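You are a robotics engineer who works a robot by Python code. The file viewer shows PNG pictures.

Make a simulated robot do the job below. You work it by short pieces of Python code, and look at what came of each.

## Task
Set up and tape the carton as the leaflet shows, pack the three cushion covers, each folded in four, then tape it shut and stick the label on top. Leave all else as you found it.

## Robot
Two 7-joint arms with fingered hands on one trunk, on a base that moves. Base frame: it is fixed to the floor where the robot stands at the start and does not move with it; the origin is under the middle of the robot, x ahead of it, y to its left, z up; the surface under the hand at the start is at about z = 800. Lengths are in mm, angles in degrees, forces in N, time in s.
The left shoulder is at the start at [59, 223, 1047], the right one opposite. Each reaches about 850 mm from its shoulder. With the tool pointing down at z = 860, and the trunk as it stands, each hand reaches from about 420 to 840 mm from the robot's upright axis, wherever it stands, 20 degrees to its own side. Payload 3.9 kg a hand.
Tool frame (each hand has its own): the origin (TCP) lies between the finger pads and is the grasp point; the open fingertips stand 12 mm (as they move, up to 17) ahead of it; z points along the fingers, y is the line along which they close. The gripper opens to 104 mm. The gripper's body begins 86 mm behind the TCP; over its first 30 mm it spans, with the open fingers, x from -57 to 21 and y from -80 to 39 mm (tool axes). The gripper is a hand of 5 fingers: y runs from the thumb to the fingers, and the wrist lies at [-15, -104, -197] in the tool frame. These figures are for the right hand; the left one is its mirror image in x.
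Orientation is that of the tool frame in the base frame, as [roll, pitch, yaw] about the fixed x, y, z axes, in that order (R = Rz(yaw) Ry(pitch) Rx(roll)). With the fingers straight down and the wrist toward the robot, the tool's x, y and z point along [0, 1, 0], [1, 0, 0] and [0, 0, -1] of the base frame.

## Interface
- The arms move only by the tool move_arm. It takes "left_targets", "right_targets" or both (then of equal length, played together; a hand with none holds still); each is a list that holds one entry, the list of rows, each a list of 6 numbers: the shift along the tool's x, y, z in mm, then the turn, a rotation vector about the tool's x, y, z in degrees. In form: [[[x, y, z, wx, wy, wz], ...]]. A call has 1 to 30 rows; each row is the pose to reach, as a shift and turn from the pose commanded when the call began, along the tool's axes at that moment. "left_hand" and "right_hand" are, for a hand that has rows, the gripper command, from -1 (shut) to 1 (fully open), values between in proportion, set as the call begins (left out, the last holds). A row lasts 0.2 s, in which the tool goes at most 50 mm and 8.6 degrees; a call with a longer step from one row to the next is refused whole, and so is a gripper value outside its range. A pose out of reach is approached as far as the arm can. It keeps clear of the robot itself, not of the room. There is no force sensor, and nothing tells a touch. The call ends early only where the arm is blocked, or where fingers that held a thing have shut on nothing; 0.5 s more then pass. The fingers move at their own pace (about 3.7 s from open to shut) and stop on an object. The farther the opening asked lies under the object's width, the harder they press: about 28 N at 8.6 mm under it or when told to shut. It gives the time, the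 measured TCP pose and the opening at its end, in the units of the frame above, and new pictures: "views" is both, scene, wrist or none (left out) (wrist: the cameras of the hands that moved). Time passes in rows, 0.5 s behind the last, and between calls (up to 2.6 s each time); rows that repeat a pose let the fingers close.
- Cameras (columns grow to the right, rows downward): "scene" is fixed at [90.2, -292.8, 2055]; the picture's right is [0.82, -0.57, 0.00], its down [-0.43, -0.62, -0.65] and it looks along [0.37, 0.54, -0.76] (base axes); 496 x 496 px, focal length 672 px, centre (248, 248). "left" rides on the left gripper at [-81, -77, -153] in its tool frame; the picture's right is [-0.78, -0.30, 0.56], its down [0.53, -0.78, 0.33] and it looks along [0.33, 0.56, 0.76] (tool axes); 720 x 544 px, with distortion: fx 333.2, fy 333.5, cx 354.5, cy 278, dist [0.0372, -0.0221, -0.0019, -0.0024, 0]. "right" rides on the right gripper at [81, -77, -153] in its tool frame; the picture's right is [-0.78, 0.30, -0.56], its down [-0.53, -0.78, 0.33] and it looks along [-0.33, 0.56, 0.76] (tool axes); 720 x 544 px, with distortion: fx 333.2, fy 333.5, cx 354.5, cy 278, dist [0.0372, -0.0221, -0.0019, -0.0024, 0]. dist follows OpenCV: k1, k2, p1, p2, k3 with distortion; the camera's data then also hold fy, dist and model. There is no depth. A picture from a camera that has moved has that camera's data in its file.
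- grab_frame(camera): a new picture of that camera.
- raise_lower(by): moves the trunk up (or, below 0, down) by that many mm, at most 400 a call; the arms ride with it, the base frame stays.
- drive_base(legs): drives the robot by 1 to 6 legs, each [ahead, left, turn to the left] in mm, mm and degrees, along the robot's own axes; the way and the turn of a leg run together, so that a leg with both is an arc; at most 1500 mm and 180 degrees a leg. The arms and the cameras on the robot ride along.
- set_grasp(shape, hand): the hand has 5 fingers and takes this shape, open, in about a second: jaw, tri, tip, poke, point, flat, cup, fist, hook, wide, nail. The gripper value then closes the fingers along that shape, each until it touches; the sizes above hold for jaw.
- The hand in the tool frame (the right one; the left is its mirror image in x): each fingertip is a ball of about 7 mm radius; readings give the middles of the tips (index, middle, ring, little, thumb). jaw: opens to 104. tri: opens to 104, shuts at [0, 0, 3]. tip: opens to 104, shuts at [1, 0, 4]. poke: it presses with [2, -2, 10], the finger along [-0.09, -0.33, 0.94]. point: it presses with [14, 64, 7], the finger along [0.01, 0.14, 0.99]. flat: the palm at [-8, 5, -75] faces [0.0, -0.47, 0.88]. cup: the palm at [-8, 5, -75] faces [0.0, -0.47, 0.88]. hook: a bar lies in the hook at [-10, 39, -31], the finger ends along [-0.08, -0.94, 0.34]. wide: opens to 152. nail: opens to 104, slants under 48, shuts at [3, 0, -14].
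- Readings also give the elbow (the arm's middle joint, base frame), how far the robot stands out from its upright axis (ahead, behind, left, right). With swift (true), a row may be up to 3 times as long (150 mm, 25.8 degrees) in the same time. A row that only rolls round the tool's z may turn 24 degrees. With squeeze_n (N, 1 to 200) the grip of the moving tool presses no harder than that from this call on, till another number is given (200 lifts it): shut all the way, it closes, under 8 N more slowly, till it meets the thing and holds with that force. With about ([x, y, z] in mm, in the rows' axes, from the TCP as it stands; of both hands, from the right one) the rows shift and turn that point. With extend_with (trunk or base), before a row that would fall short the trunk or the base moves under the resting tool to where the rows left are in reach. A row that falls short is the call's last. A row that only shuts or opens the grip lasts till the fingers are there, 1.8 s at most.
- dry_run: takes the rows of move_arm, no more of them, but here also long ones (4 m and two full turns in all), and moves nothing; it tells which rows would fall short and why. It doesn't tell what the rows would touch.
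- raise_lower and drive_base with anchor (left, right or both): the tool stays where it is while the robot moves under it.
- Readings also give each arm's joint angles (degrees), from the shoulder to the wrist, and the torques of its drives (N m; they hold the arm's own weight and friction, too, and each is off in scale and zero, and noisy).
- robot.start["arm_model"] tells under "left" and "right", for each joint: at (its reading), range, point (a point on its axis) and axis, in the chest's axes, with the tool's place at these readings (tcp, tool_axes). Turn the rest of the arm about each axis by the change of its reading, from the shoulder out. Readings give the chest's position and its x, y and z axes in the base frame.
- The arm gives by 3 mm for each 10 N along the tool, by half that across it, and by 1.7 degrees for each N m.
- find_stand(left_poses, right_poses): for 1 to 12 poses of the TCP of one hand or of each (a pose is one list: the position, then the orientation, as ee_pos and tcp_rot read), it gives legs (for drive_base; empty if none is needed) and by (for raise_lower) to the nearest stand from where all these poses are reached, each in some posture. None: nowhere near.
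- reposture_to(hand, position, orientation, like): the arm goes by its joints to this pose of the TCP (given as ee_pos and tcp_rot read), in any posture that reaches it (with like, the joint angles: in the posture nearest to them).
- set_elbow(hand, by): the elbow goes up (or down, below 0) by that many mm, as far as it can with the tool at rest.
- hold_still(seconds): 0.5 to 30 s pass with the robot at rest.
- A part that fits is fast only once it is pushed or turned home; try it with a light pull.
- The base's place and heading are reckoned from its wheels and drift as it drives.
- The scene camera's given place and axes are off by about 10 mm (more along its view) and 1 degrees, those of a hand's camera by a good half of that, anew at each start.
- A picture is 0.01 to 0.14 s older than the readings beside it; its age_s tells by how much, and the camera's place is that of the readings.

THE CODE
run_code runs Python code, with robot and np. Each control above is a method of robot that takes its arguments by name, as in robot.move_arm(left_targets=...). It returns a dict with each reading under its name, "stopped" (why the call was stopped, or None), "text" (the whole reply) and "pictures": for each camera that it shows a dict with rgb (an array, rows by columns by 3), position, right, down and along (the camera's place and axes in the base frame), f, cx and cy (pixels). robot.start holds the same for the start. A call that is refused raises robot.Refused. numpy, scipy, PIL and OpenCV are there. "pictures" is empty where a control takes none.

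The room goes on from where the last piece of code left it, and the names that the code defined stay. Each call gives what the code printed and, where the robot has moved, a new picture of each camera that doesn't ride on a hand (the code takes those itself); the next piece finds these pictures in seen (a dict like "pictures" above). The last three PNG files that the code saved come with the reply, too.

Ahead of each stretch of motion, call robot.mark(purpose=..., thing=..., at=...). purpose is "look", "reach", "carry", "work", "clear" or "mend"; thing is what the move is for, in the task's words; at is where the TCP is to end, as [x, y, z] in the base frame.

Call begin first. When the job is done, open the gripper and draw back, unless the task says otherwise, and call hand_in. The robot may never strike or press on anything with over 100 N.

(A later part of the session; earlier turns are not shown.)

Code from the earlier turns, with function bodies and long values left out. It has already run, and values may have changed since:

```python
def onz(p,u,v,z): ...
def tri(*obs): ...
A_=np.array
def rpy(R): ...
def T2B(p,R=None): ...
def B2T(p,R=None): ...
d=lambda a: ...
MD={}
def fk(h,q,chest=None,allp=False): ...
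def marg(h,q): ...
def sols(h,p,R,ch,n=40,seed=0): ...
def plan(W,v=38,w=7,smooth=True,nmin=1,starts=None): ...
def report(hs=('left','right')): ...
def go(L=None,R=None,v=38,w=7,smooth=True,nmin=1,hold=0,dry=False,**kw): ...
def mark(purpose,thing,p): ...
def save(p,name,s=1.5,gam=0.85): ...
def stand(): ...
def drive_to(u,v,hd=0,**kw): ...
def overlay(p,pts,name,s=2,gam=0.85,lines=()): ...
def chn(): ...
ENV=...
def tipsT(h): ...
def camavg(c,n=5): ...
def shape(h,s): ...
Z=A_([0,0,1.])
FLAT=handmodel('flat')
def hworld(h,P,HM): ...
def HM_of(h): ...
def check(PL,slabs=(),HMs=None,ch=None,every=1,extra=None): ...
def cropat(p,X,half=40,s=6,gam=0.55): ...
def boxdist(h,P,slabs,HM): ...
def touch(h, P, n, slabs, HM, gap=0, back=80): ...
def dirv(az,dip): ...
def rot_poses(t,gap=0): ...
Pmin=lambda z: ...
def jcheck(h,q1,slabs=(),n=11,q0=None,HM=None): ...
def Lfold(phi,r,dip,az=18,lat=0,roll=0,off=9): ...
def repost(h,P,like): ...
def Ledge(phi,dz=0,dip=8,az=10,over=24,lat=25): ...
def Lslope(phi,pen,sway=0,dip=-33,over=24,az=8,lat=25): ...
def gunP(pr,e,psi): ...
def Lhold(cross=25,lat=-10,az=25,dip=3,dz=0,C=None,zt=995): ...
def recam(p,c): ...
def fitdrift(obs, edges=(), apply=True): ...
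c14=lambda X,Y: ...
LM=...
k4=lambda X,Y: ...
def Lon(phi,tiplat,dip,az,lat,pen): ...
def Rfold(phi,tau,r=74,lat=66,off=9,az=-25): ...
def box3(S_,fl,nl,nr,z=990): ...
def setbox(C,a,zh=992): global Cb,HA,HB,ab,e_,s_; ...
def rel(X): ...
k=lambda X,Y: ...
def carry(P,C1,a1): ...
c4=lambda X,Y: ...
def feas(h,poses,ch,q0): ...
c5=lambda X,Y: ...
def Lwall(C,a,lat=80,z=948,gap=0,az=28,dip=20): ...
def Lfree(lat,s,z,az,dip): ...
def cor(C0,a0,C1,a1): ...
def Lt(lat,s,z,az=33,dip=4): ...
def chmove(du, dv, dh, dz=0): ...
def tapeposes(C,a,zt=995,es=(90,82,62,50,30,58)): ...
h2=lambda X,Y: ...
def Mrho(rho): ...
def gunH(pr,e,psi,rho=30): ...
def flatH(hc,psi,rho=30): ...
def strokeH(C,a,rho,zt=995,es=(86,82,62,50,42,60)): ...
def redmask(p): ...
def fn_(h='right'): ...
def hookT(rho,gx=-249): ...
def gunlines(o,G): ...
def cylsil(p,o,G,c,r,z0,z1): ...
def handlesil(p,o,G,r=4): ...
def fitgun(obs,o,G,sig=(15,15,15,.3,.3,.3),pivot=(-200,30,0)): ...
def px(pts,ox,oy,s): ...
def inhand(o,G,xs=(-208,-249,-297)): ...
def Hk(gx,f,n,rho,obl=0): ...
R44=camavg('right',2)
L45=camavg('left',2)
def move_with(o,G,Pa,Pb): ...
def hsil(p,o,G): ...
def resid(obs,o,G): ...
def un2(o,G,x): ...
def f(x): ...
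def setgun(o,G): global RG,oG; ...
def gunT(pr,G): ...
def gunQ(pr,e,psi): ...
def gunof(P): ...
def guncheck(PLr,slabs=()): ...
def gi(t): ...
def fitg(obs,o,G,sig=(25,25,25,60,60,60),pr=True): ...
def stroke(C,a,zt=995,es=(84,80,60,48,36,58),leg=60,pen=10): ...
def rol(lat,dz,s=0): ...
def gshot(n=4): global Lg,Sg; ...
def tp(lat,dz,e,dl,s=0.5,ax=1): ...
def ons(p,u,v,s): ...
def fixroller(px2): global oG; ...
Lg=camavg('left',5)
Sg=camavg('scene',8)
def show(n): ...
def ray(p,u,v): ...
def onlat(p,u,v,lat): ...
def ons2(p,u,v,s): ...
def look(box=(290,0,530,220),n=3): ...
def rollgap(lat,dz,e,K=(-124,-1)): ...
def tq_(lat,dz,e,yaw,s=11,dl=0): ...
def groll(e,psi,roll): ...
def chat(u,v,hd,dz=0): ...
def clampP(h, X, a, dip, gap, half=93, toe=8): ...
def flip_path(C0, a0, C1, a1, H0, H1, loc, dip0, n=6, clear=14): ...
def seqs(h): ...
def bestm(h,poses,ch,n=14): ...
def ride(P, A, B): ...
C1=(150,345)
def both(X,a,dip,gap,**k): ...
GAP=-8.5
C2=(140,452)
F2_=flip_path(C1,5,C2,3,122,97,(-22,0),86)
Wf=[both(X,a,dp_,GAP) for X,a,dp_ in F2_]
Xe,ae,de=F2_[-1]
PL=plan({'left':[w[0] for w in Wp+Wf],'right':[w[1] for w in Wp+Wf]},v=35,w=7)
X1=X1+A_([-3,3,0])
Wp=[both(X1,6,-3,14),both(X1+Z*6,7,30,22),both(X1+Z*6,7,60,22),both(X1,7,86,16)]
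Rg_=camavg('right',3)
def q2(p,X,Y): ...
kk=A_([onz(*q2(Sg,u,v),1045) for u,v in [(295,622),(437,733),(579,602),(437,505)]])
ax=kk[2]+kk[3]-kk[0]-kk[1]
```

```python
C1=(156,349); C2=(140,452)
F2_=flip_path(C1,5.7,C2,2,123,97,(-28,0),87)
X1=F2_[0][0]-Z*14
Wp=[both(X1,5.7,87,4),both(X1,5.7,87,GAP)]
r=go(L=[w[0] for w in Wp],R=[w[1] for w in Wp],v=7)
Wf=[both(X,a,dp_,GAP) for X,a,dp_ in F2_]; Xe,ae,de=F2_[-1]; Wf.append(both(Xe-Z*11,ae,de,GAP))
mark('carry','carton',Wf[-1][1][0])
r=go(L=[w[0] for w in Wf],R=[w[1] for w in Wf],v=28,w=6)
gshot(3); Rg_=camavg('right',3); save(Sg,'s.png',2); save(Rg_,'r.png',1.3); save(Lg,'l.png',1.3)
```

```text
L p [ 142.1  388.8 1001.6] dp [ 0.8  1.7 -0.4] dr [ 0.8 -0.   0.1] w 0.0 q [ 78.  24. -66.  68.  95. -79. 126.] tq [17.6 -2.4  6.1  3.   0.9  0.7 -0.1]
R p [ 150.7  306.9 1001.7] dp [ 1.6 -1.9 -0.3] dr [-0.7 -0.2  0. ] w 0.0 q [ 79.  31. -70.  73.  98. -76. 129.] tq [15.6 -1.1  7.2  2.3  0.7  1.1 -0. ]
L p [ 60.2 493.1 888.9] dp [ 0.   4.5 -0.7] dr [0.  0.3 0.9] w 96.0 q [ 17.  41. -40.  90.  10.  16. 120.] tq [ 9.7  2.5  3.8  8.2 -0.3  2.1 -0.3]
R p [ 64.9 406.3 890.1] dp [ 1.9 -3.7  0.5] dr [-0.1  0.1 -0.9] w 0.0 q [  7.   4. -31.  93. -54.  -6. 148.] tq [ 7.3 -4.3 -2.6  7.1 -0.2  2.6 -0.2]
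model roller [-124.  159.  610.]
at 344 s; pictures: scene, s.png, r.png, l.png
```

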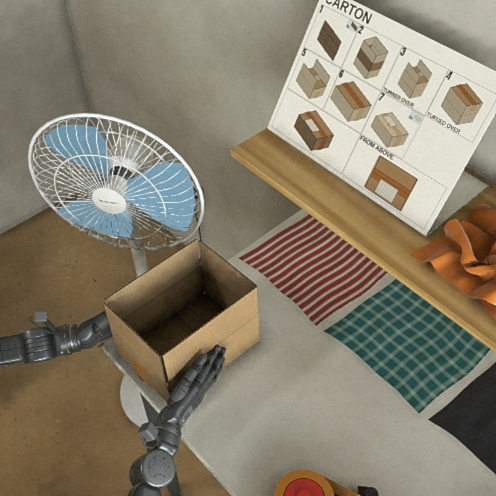

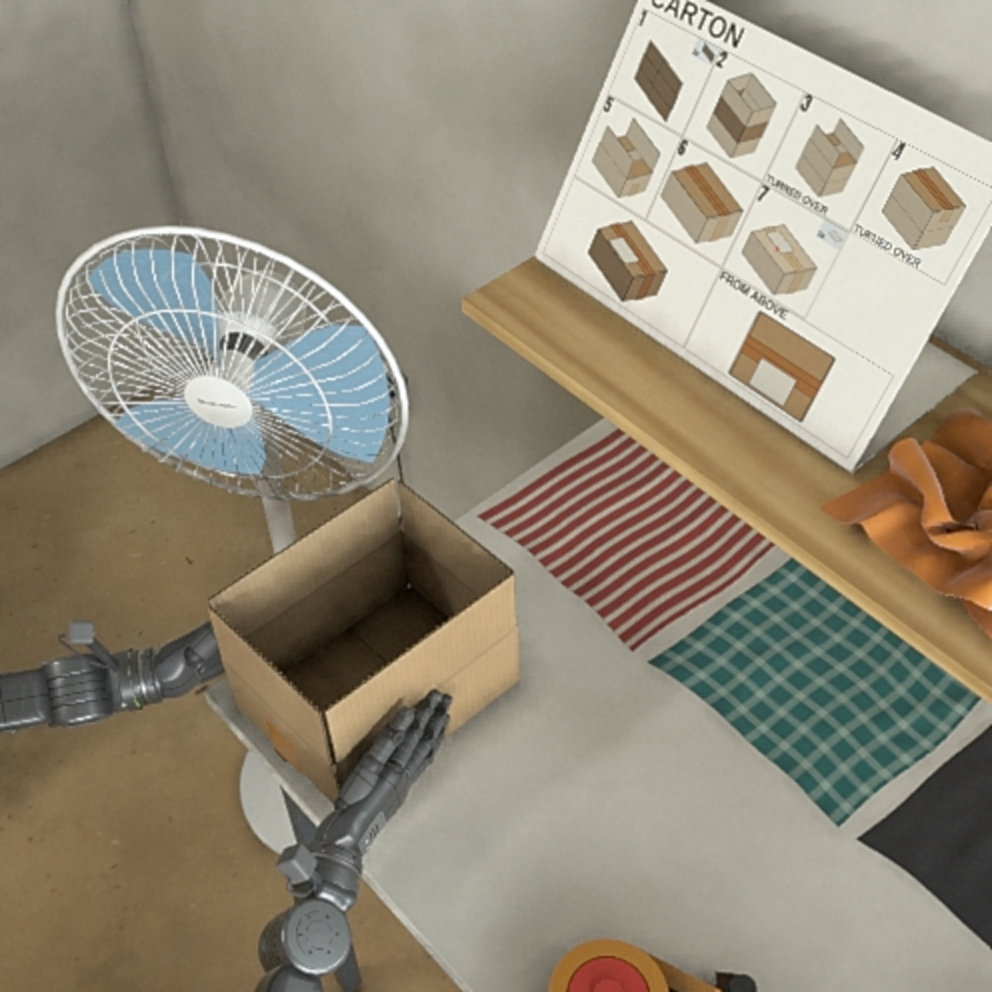

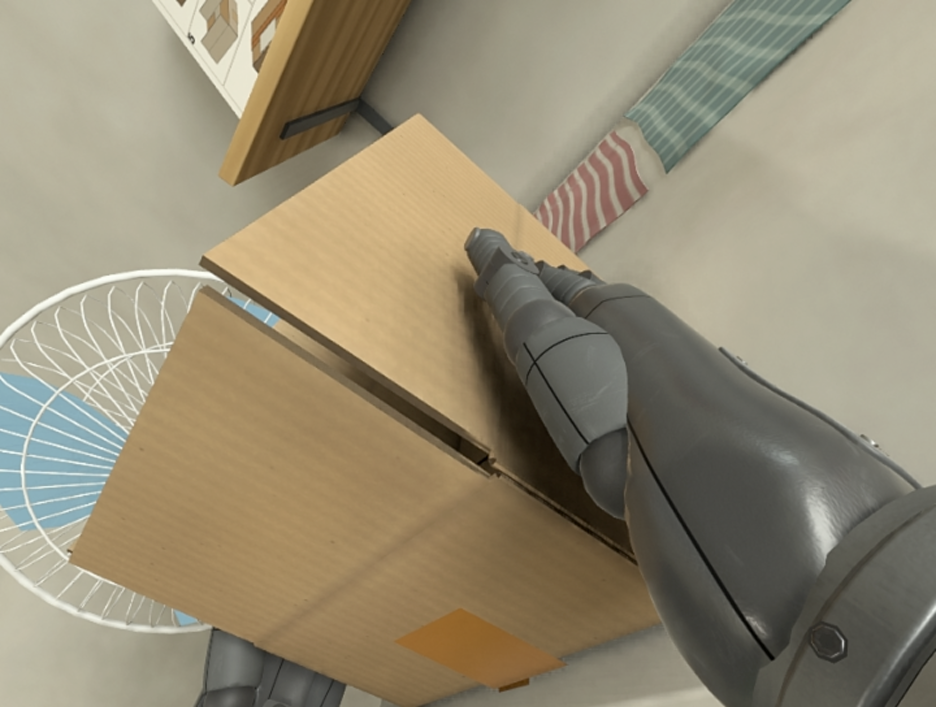

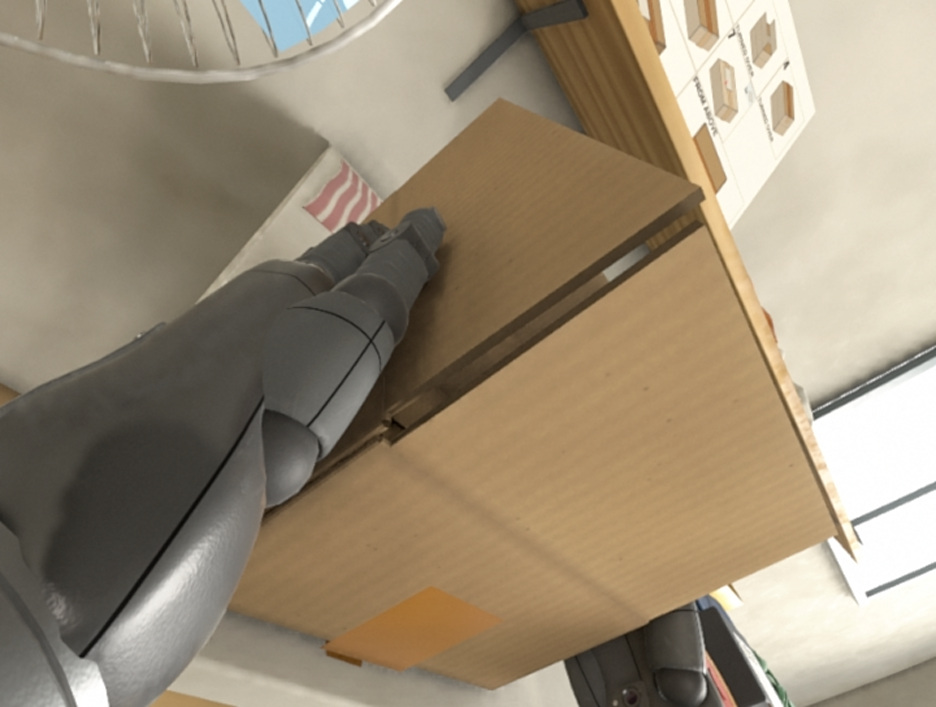

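```python
kk=A_([onz(*q2(Sg,u,v),994) for u,v in [(209,601),(326,711),(514,573),(396,478)]]); print(kk.round(),kk.mean(0))
def boxenv(C,a,hl=123,hw=94,top=995):
    C=A_([C[0],C[1],0.]); e=d(a); s=d(a+90)
    def f(X):
        D=A_(X)-C; q=A_([abs(D@e)-hl,abs(D@s)-hw,D[2]-top]); return float(np.linalg.norm(np.maximum(q,0))+min(q.max(),0))
    return f
ENV['carton']=boxenv((140,452),2)
def gunenv(X):
    X=A_(X); a=np.hypot(max(0,np.hypot(X[0]-76,X[1]-35)-54),max(0,X[2]-858))
    A=A_([169,-38,835.]); B=A_([76,35,835.]); t=np.clip((X-A)@(B-A)/((B-A)@(B-A)),0,1); b=np.linalg.norm(X-A-t*(B-A))-28
    A=A_([9,19,829.]); B=A_([-122,42,829.]); t=np.clip((X-A)@(B-A)/((B-A)@(B-A)),0,1); c=np.linalg.norm(X-A-t*(B-A))-19
    return float(min(a,b,c))
ENV['gun']=gunenv
def Rp(yaw,tilt=0):
    y=d(yaw)*np.cos(np.radians(tilt))+Z*np.sin(np.radians(tilt)); z=d(yaw)*np.sin(np.radians(tilt))-Z*np.cos(np.radians(tilt))
    return np.stack([np.cross(y,z),y,z],1)
ch0=chn(); (su,sv),hd0=stand()
def elb(h,P,ch,n=20):
    S_=sols(h,*T2B(*P),ch,n)
    return [(round(float(marg(h,q))),B2T(fk(h,q,ch,True)[2][3]).round()) for q in [s_[-1] if isinstance(s_,tuple) else s_ for s_ in S_][:3]]
for st_ in [(-350,130,0,0),(-350,130,0,-80),(-335,130,0,0),(-335,130,0,-130)]:
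    ch=chat(*st_)
    for u in (405,440,470):
        print(st_,u,bestm('left',[T2B(A_([u,250,812.]),Rp(0))],ch),bestm('right',[T2B(A_([u,30,812.]),Rp(0))],ch))
print(robot.find_stand(left_poses=[list(T2B(A_([440,250,812.])))+list(rpy(T2B(A_([440,250,812.]),Rp(0))[1]))],right_poses=[list(T2B(A_([440,30,812.])))+list(rpy(T2B(A_([440,30,812.]),Rp(0))[1]))])['text'][:400])
```

```text
[[ 20. 539. 994.]
 [ 28. 360. 994.]
 [263. 361. 994.]
 [257. 540. 994.]] [142.12 450.07 994.  ]
(-350, 130, 0, 0) 405 None None
(-350, 130, 0, 0) 440 None None
(-350, 130, 0, 0) 470 None None
(-350, 130, 0, -80) 405 None None
(-350, 130, 0, -80) 440 None None
(-350, 130, 0, -80) 470 None None
(-335, 130, 0, 0) 405 None None
(-335, 130, 0, 0) 440 None None
(-335, 130, 0, 0) 470 None None
(-335, 130, 0, -130) 405 ('0', '23') ('0', '17')
(-335, 130, 0, -130) 440 None None
(-335, 130, 0, -130) 470 None None
legs: [[300.0, -75.0, 0.0]]
by: -100.0
at 344 s; pictures: scene
```

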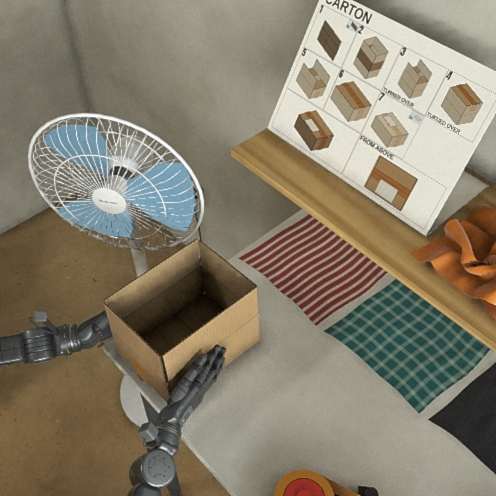

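```python
print(robot.start['text'][:1500])
print(MD['left']['pt'] if 'left' in MD else MD.keys())
for n in ['R39','R43','R44','R45','R46','L46','L45']:
    p=globals()[n]; print(n,A_(p['position']).round(),A_(p['along']).round(2))
save(R44,'r.png',1.5); save(L45,'l.png',1.5)
```

```text
t: 0.0
left_ee_pos: [332.2, 505.3, 924.7]
left_tcp_rot: [179.9, 0.0, 90.0]
left_width: 103.7
left_shape: jaw
left_fingertips: [[-5.7, 58.1, 2.7], [10.8, 59.2, 4.1], [27.9, 60.0, -0.4], [42.1, 57.1, -18.8], [-0.3, -59.3, 2.2]]
left_joint angles: [75.0, 120.9, -61.2, 120.6, 102.1, -52.6, 3.5]
left_joint torques: [0.77, 5.41, 6.99, -1.64, -0.04, 0.87, -0.03]
left_elbow: [-76.0, 513.0, 1121.0]
right_ee_pos: [429.6, 72.2, 958.7]
right_tcp_rot: [-179.9, 0.1, 90.1]
right_width: 103.7
right_shape: jaw
right_fingertips: [[5.9, 58.8, 2.5], [-11.1, 59.1, 3.6], [-28.4, 58.8, 0.3], [-42.8, 57.2, -19.1], [0.1, -59.4, 2.5]]
right_joint angles: [123.2, 7.5, -90.9, 108.8, -103.6, 91.8, -78.8]
right_joint torques: [11.68, 1.81, 7.1, -1.83, -0.5, 0.29, -0.11]
right_elbow: [360.0, -246.0, 1177.0]
trunk travel left (down, up): [-172.0, 219.0]
robot x, y, heading: [-1.4, -2.4, -0.2]
stands out: [510.0, 420.0, 580.0, 300.0]
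chest position: [20.0, 2.5, 1053.6]
chest axes: [[0.9852, -0.0004, -0.1714], [0.0, 1.0, -0.0024], [0.1714, 0.0023, 0.9852]]
[[  39.4  151.1    0.9]
 [  39.4  220.6    1.1]
 [  -9.5  304.8   14.3]
 [-106.4  510.4   50.7]
 [ -11.   525.1   71.7]
 [ 191.6  515.   105.7]
 [ 231.8  515.2   68.2]]
R39 [-156.  -83.  985.] [ 0.49  0.78 -0.38]
R43 [-176.   35.  973.] [ 0.25 -0.09 -0.96]
R44 [-167.   64.  976.] [ 0.23 -0.32 -0.92]
R45 [-156.   65. 1030.] [ 0.23 -0.33 -0.92]
R46 [  79.  -80. 1354.] [ 0.16  0.91 -0.38]
L46 [ -60.  339. 1037.] [ 0.74 -0.51 -0.45]
L45 [ -60.  340. 1037.] [ 0.73 -0.51 -0.45]
at 344 s; pictures: r.png, l.png
```

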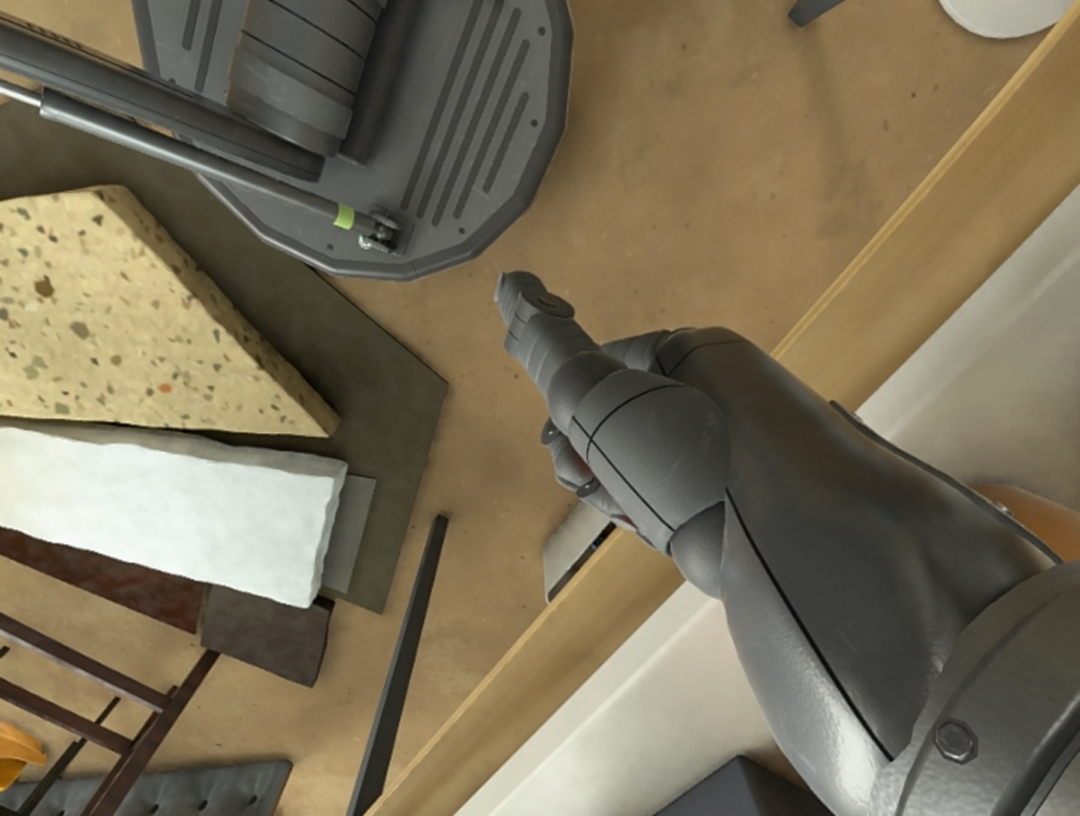

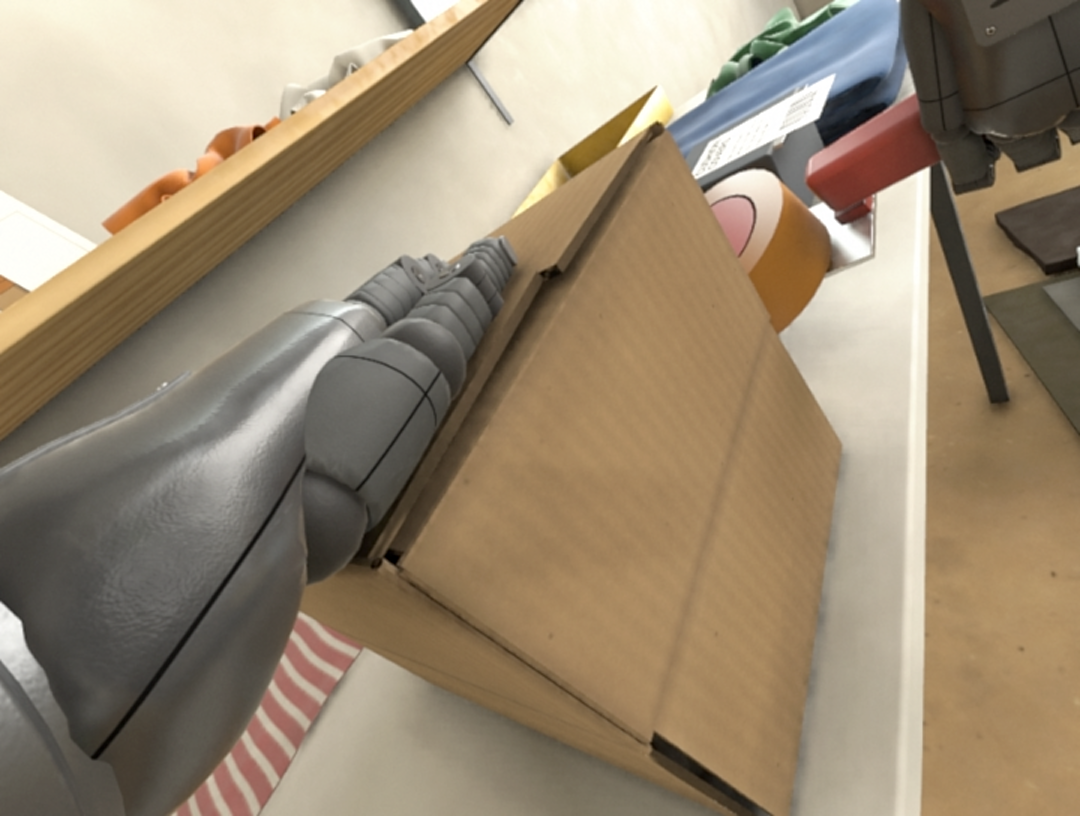

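```python
for n in ['R43','R44','R45']:
    p=globals()[n]; pts={}
    for f in (100,140,180,220):
        for z in (650,830):
            pts[f'{f},{z}']=A_([-424,-4,z])+d(18.3)*f
    overlay(p,pts,n+'.png',1.4)
print([onz(R44,x/1.5,y/1.5,z).round() for x,y,z in [(572,100,200),(545,190,200),(420,278,200),(795,20,0),(443,517,0),(447,382,0),(545,570,150)]])
```

```text
[array([-181.,  197.,  200.]), array([-151.,   90.,  200.]), array([-240., -113.,  200.]), array([ 47., 513.,   0.]), array([  42., -603.,    0.]), array([-115., -311.,    0.]), array([ 250., -499.,  150.])]
at 344 s; pictures: R43.png, R44.png, R45.png
```

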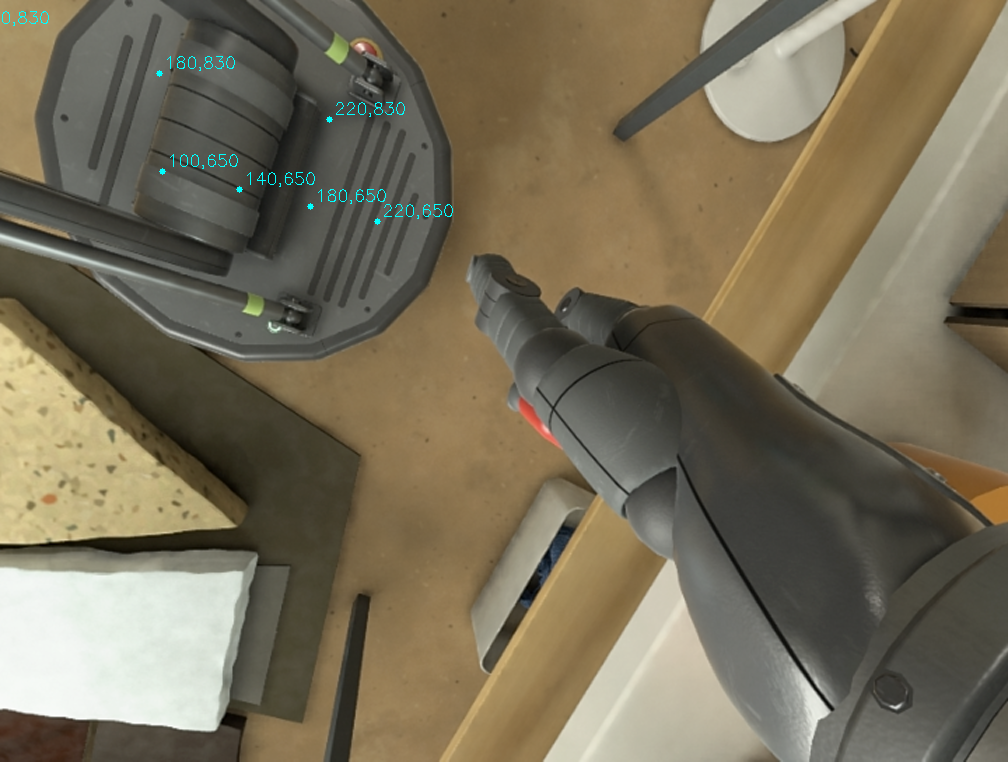

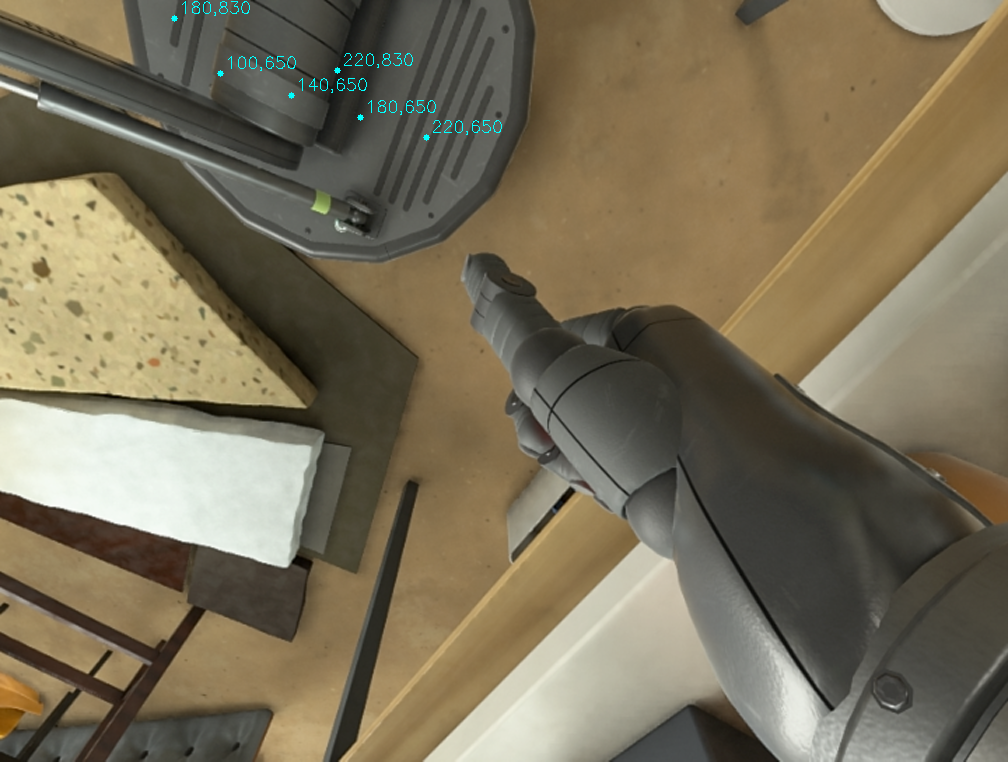

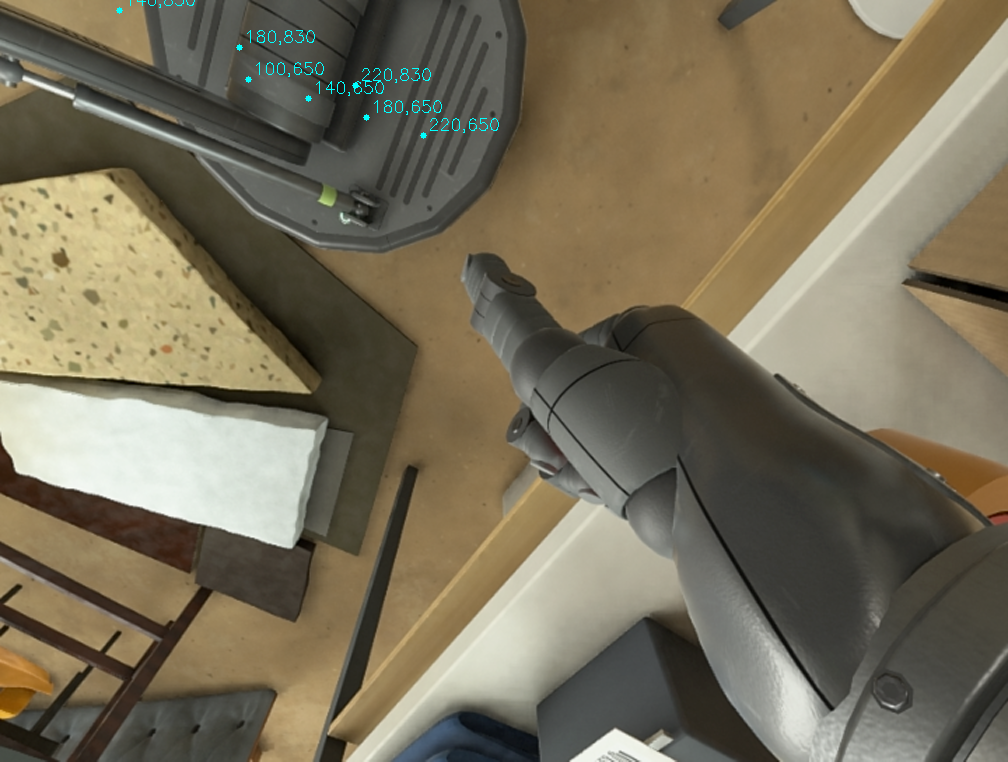

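```python
ST2=(-288,115,0); ST1=(su,sv,hd0)
hL=ride((A_([270,250,1045.]),Rp(0)),ST2,ST1); hR=ride((A_([270,30,1045.]),Rp(0)),ST2,ST1)
Xq=Xe-Z*13
Wp=[both(Xq,ae,de,GAP+3),both(Xq+Z*5,ae,de,20),both(Xq+Z*100-d(0)*25,ae,de+5,26),both(Xq+Z*190-d(0)*30,ae,de+12,22)]
WL=[w[0] for w in Wp]+[hL]; WR=[w[1] for w in Wp]+[hR]
ENVc=ENV.pop('carton')
PL=plan({'left':WL,'right':WR},v=40,w=8); check(PL)
ENV['carton']=boxenv((142,450),1)
print([round(min(ENV['carton'](x)-r_ for x,r_ in zip(hworld('left',P_,FLAT),FLAT[2]))) for P_ in PL['left']])
print([round(min(ENV['carton'](x)-r_ for x,r_ in zip(hworld('right',P_,FLAT),FLAT[2]))) for P_ in PL['right']])
go(L=WL,R=WR,dry=True); print(hL[0],hR[0])
```

```text
left n 19 ikerr 0 marg 24 q [105.  37. -97.  98.  67. -72.  66.] {'table': (31, 'fing', 0), 'leg': (54, 'fing', 0)}
right n 19 ikerr 0 marg 16 q [ 84.  26. -68.  95.  51. -91.  60.] {'table': (30, 'palm', 0), 'gun': (53, 'elbow', 6)}
hands 14 18
[8, 22, 23, 24, 24, 35, 44, 48, 54, 58, 60, 62, 64, 65, 66, 66, 63, 60, 57]
[4, 17, 18, 19, 19, 31, 43, 53, 64, 72, 80, 87, 90, 92, 93, 93, 90, 84, 81]
21 rows: every row is in reach
left fingertips at the last pose, as now bent (base frame): [[458.0, 526.0, 1070.0], [461.0, 550.0, 1065.0], [446.0, 568.0, 1069.0], [421.0, 585.0, 1083.0], [427.0, 488.0, 1092.0]]
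right fingertips at the last pose, as now bent (base frame): [[508.0, 336.0, 1066.0], [525.0, 317.0, 1062.0], [524.0, 294.0, 1069.0], [510.0, 267.0, 1081.0], [466.0, 353.0, 1092.0]]
[  99.78  499.34 1045.  ] [ 130.4   281.49 1045.  ]
at 344 s; pictures: scene
```

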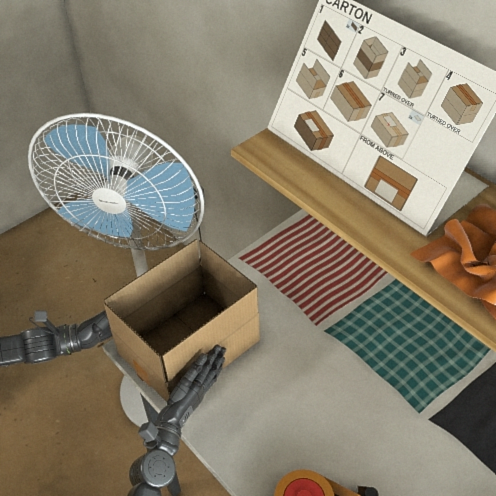

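```python
hL=ride((A_([270,256,1045.]),Rp(-10)),ST2,ST1); hR=ride((A_([270,24,1045.]),Rp(10)),ST2,ST1)
WL=[w[0] for w in Wp]+[hL]; WR=[w[1] for w in Wp]+[hR]
mark('clear','carton',hR[0])
r=go(L=WL[:2],R=WR[:2],v=12)
r=go(L=WL[2:],R=WR[2:],v=42,w=8)
shape('left','jaw'); shape('right','jaw')
mark('reach','green cushion cover',[400,24,815])
drive_to(*ST2)
report(); gshot(3); Rg_=camavg('right',3)
save(Lg,'l.png',2); save(Rg_,'r.png',2); save(Sg,'s.png',2)
```

```text
L p [ 59.5 516.8 892.2] dp [ 0.2 -0.2 -0.4] dr [-0.2 -0.  -0. ] w 0.0 q [ 19.  44. -41.  88.  11.  20. 123.] tq [10.2  6.5  5.5  4.6  0.   1.  -0.2]
R p [ 64.8 381.8 892.4] dp [ 0.9  0.3 -0.2] dr [-0.2  0.2 -0. ] w 0.0 q [  8.   9. -32.  95. -50.  -6. 149.] tq [ 7.7 -0.9  1.4  7.5 -0.1  0.8 -0.1]
L p [  99.4  505.4 1044.6] dp [ 0.4  0.2 -0.4] dr [-0.1  0.  -0.2] w 0.0 q [106.  40. -98.  99.  71. -65.  54.] tq [16.1 -0.9  7.8 -0.9 -0.5  0.4 -0.1]
R p [ 131.8  275.8 1044.7] dp [ 0.5  0.3 -0.3] dr [-0.2 -0.1  0.1] w 0.0 q [ 85.  30. -70.  96.  56. -84.  51.] tq [14.4 -0.1  8.2  0.9 -0.3  0.8 -0. ]
left jaw [[-6.1, 58.7, 1.0], [10.9, 58.9, 4.0], [28.2, 63.7, -1.0], [44.7, 60.6, -21.3], [-5.5, -54.5, 4.2]] None
right jaw [[5.5, 60.3, 2.2], [-10.7, 62.3, 4.1], [-28.3, 60.6, -0.1], [-45.1, 61.3, -21.8], [6.8, -55.1, 2.9]] None
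stand (array([-288.5,  121. ]), np.float64(-0.0)) None
L p [ 267.2  265.  1044.8] dp [0. 0. 0.] dr [0. 0. 0.] w 100.9 q [106.  40. -98.  99.  71. -65.  54.] tq [15.7 -0.7  7.4 -1.  -0.6  0.5 -0. ]
R p [ 269.2   33.2 1044.8] dp [0. 0. 0.] dr [0. 0. 0.] w 96.8 q [ 85.  30. -70.  96.  56. -84.  51.] tq [14.2  0.2  7.6  0.9 -0.3  0.7 -0. ]
model roller [  82. -488. 1081.]
at 358 s; pictures: scene, l.png, r.png, s.png
```

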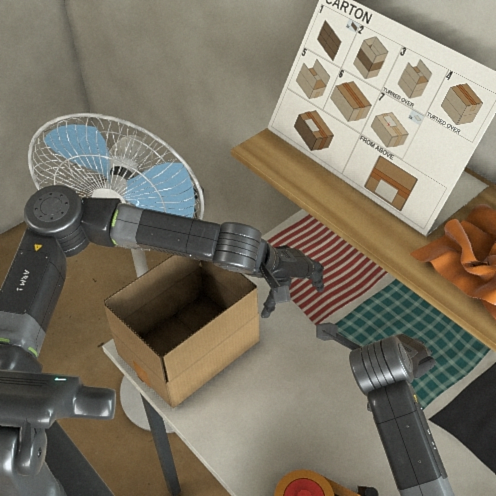

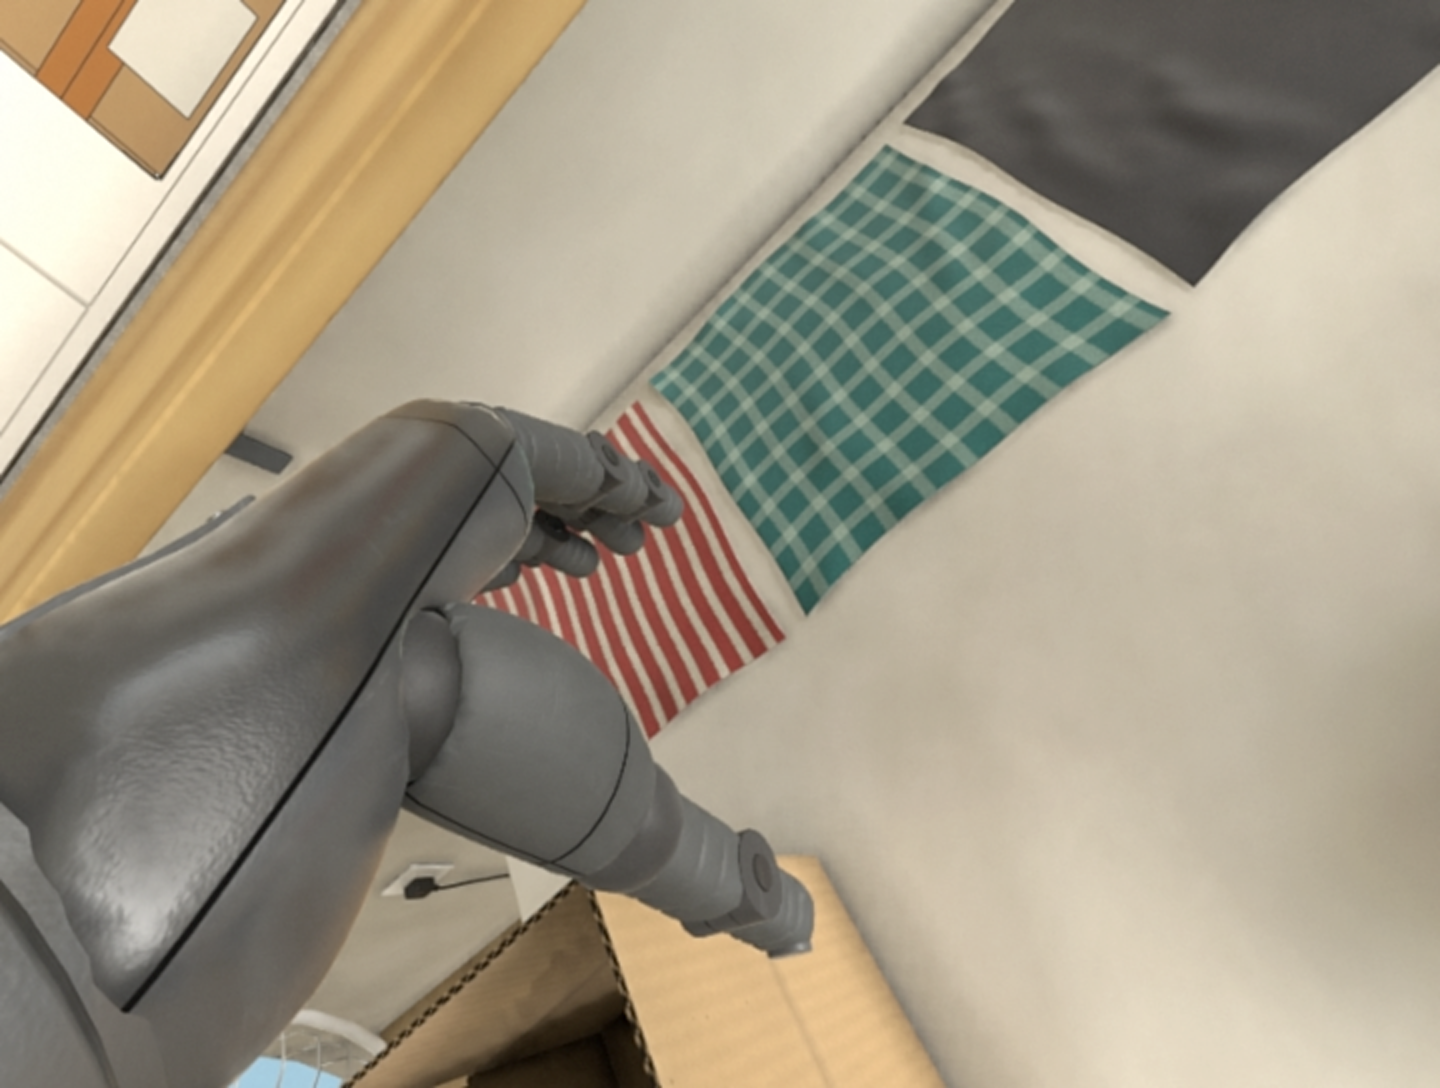

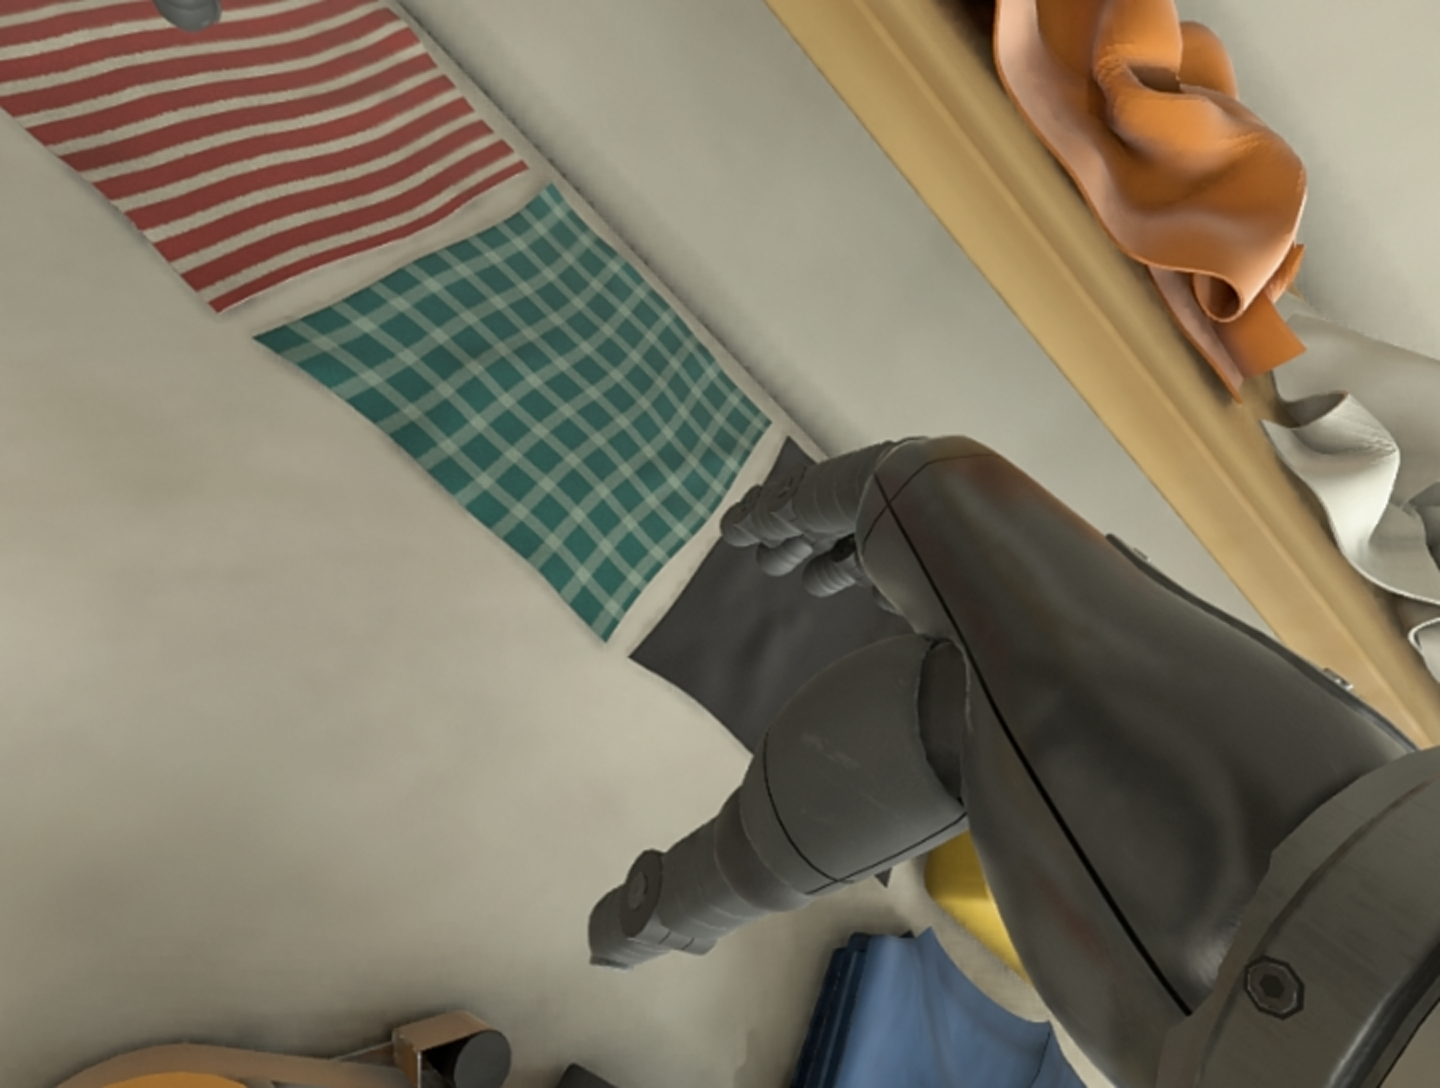

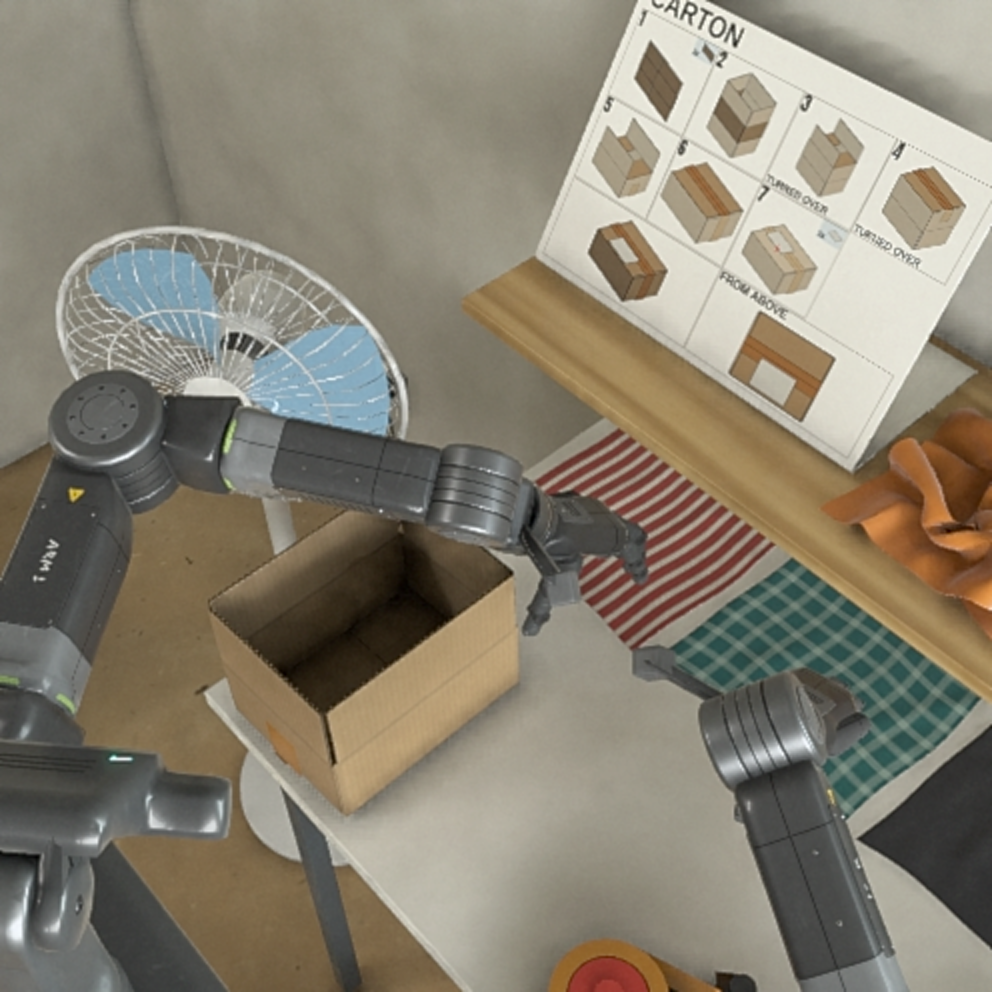

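```python
def t2(l,r_): return tri(q2(Lg,*l),q2(Rg_,*r_))
for n,l,r_ in [('gNL',(806,615),(253,337)),('gNR',(1171,313),(608,642)),('gFL',(649,383),(552,183)),('gFR',(887,144),(770,423)),('yNL',(1195,287),(628,656)),('yFL',(903,124),(789,436)),('rNR',(786,639),(216,313)),('rFR',(638,401),(529,168))]:
    print(n,t2(l,r_))
print('scene',[onz(*q2(Sg,*p),803).round() for p in [(858,838)]], onz(*q2(Rg_,886,886),803).round())
print(LM)
```

```text
gNL (array([384. , 278.6, 812.5]), [0.1, 0.1])
gNR (array([382.9,  12.8, 809. ]), [1.2, 1.2])
gFL (array([667.1, 273.5, 809.6]), [1.4, 1.4])
gFR (array([649.7,   9.1, 815.2]), [0.2, 0.2])
yNL (array([383.6,  -3.1, 811.8]), [0.8, 0.8])
yFL (array([667.6, -15.2, 804.4]), [1.3, 1.3])
rNR (array([381.3, 299.2, 810.7]), [0.2, 0.2])
rFR (array([656.8, 290.6, 812.2]), [0.9, 0.9])
scene [array([388., -10., 803.])] [ 384. -273.  803.]
{'knob': array([286.9,  29. , 856.4]), 'rol': array([388. , -35.2, 855. ]), 'tooth': array([378.1,  -9.1, 855.2]), 'grfr': array([670.36,   3.98, 802.73]), 'gyfl': array([669.46, -15.79, 802.57]), 'K': array([385.81, 570.4 , 803.51]), 'T': array([  1.45, 583.09, 800.58])}
at 358 s; pictures: none, as the robot has not moved
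```

```python
print([ (onz(*q2(Lg,*l),803).round(),onz(*q2(Rg_,*r_),803).round()) for l,r_ in [((806,615),(253,337)),((1171,313),(608,642))]])
def gw(w): return 2*w/104-1
pL=A_([410,257,0.]); pR=A_([409,35,0.])
WL=[(A_([345,260,935.]),Rp(-12)),(pL+Z*838,Rp(-12))]; WR=[(A_([345,34,935.]),Rp(12)),(pR+Z*838,Rp(12))]
PL=plan({'left':WL+[(pL+Z*812,Rp(-12))],'right':WR+[(pR+Z*812,Rp(12))]},v=30); check(PL)
go(L=WL+[(pL+Z*812,Rp(-12))],R=WR+[(pR+Z*812,Rp(12))],dry=True)
mark('reach','green cushion cover',pR+Z*815)
r=go(L=WL,R=WR,v=26,lh=gw(36),rh=gw(36))
print(r['left_fingertips'],r['right_fingertips']); print(r['left_elbow'],B2T(A_(r['left_elbow'])).round())
gshot(3); Rg_=camavg('right',3)
save(Lg,'l.png',2); save(Rg_,'r.png',2)
```

```text
[(array([389., 281., 803.]), array([389., 283., 803.])), (array([385.,  10., 803.]), array([387.,  11., 803.]))]
left n 11 ikerr 0 marg 37 q [ 76.  14. -94.  39.  73. -38.  22.] {'table': (0, 'fing', 10), 'shelf': (48, 'fing', 1), 'carton': (7, 'fore', 10)}
right n 11 ikerr 0 marg 30 q [ 71.   7. -76.  36.  55. -45.  23.] {'table': (0, 'fing', 10), 'shelf': (48, 'fing', 0), 'disp': (108, 'fore', 10)}
hands 51 9
9 rows: every row is in reach
left fingertips at the last pose, as now bent (base frame): [[760.0, 302.0, 810.0], [762.0, 319.0, 808.0], [763.0, 335.0, 812.0], [763.0, 351.0, 832.0], [644.0, 317.0, 810.0]]
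right fingertips at the last pose, as now bent (base frame): [[785.0, 119.0, 810.0], [791.0, 102.0, 809.0], [797.0, 86.0, 813.0], [799.0, 71.0, 832.0], [675.0, 72.0, 811.0]]
L p [410.7 256.8 837.9] dp [ 0.7 -0.2 -0.1] dr [-0.1  0.1  0.1] w 35.8 q [ 80.  16. -98.  44.  75. -40.  25.] tq [19.8  0.5  4.9 -0.2 -0.2  0.7 -0.1]
R p [409.5  34.3 837.9] dp [ 0.5 -0.7 -0.1] dr [0.1 0.2 0.1] w 35.8 q [ 72.   9. -74.  41.  53. -49.  24.] tq [17.3 -0.3  4.8  2.   0.   0.9 -0. ]
[[-6.2, 24.8, 4.0], [10.7, 24.0, 3.6], [26.3, 25.9, 0.5], [42.8, 28.1, -12.3], [-0.4, -26.5, 3.1]] [[6.5, 25.2, 3.8], [-11.2, 24.7, 3.8], [-28.0, 26.2, -0.2], [-43.0, 27.3, -12.0], [0.3, -25.4, 2.4]]
[317.0, 418.0, 1118.0] [  43.  414. 1118.]
model roller [ 231. -497.  873.]
at 364 s; pictures: scene, l.png, r.png
```

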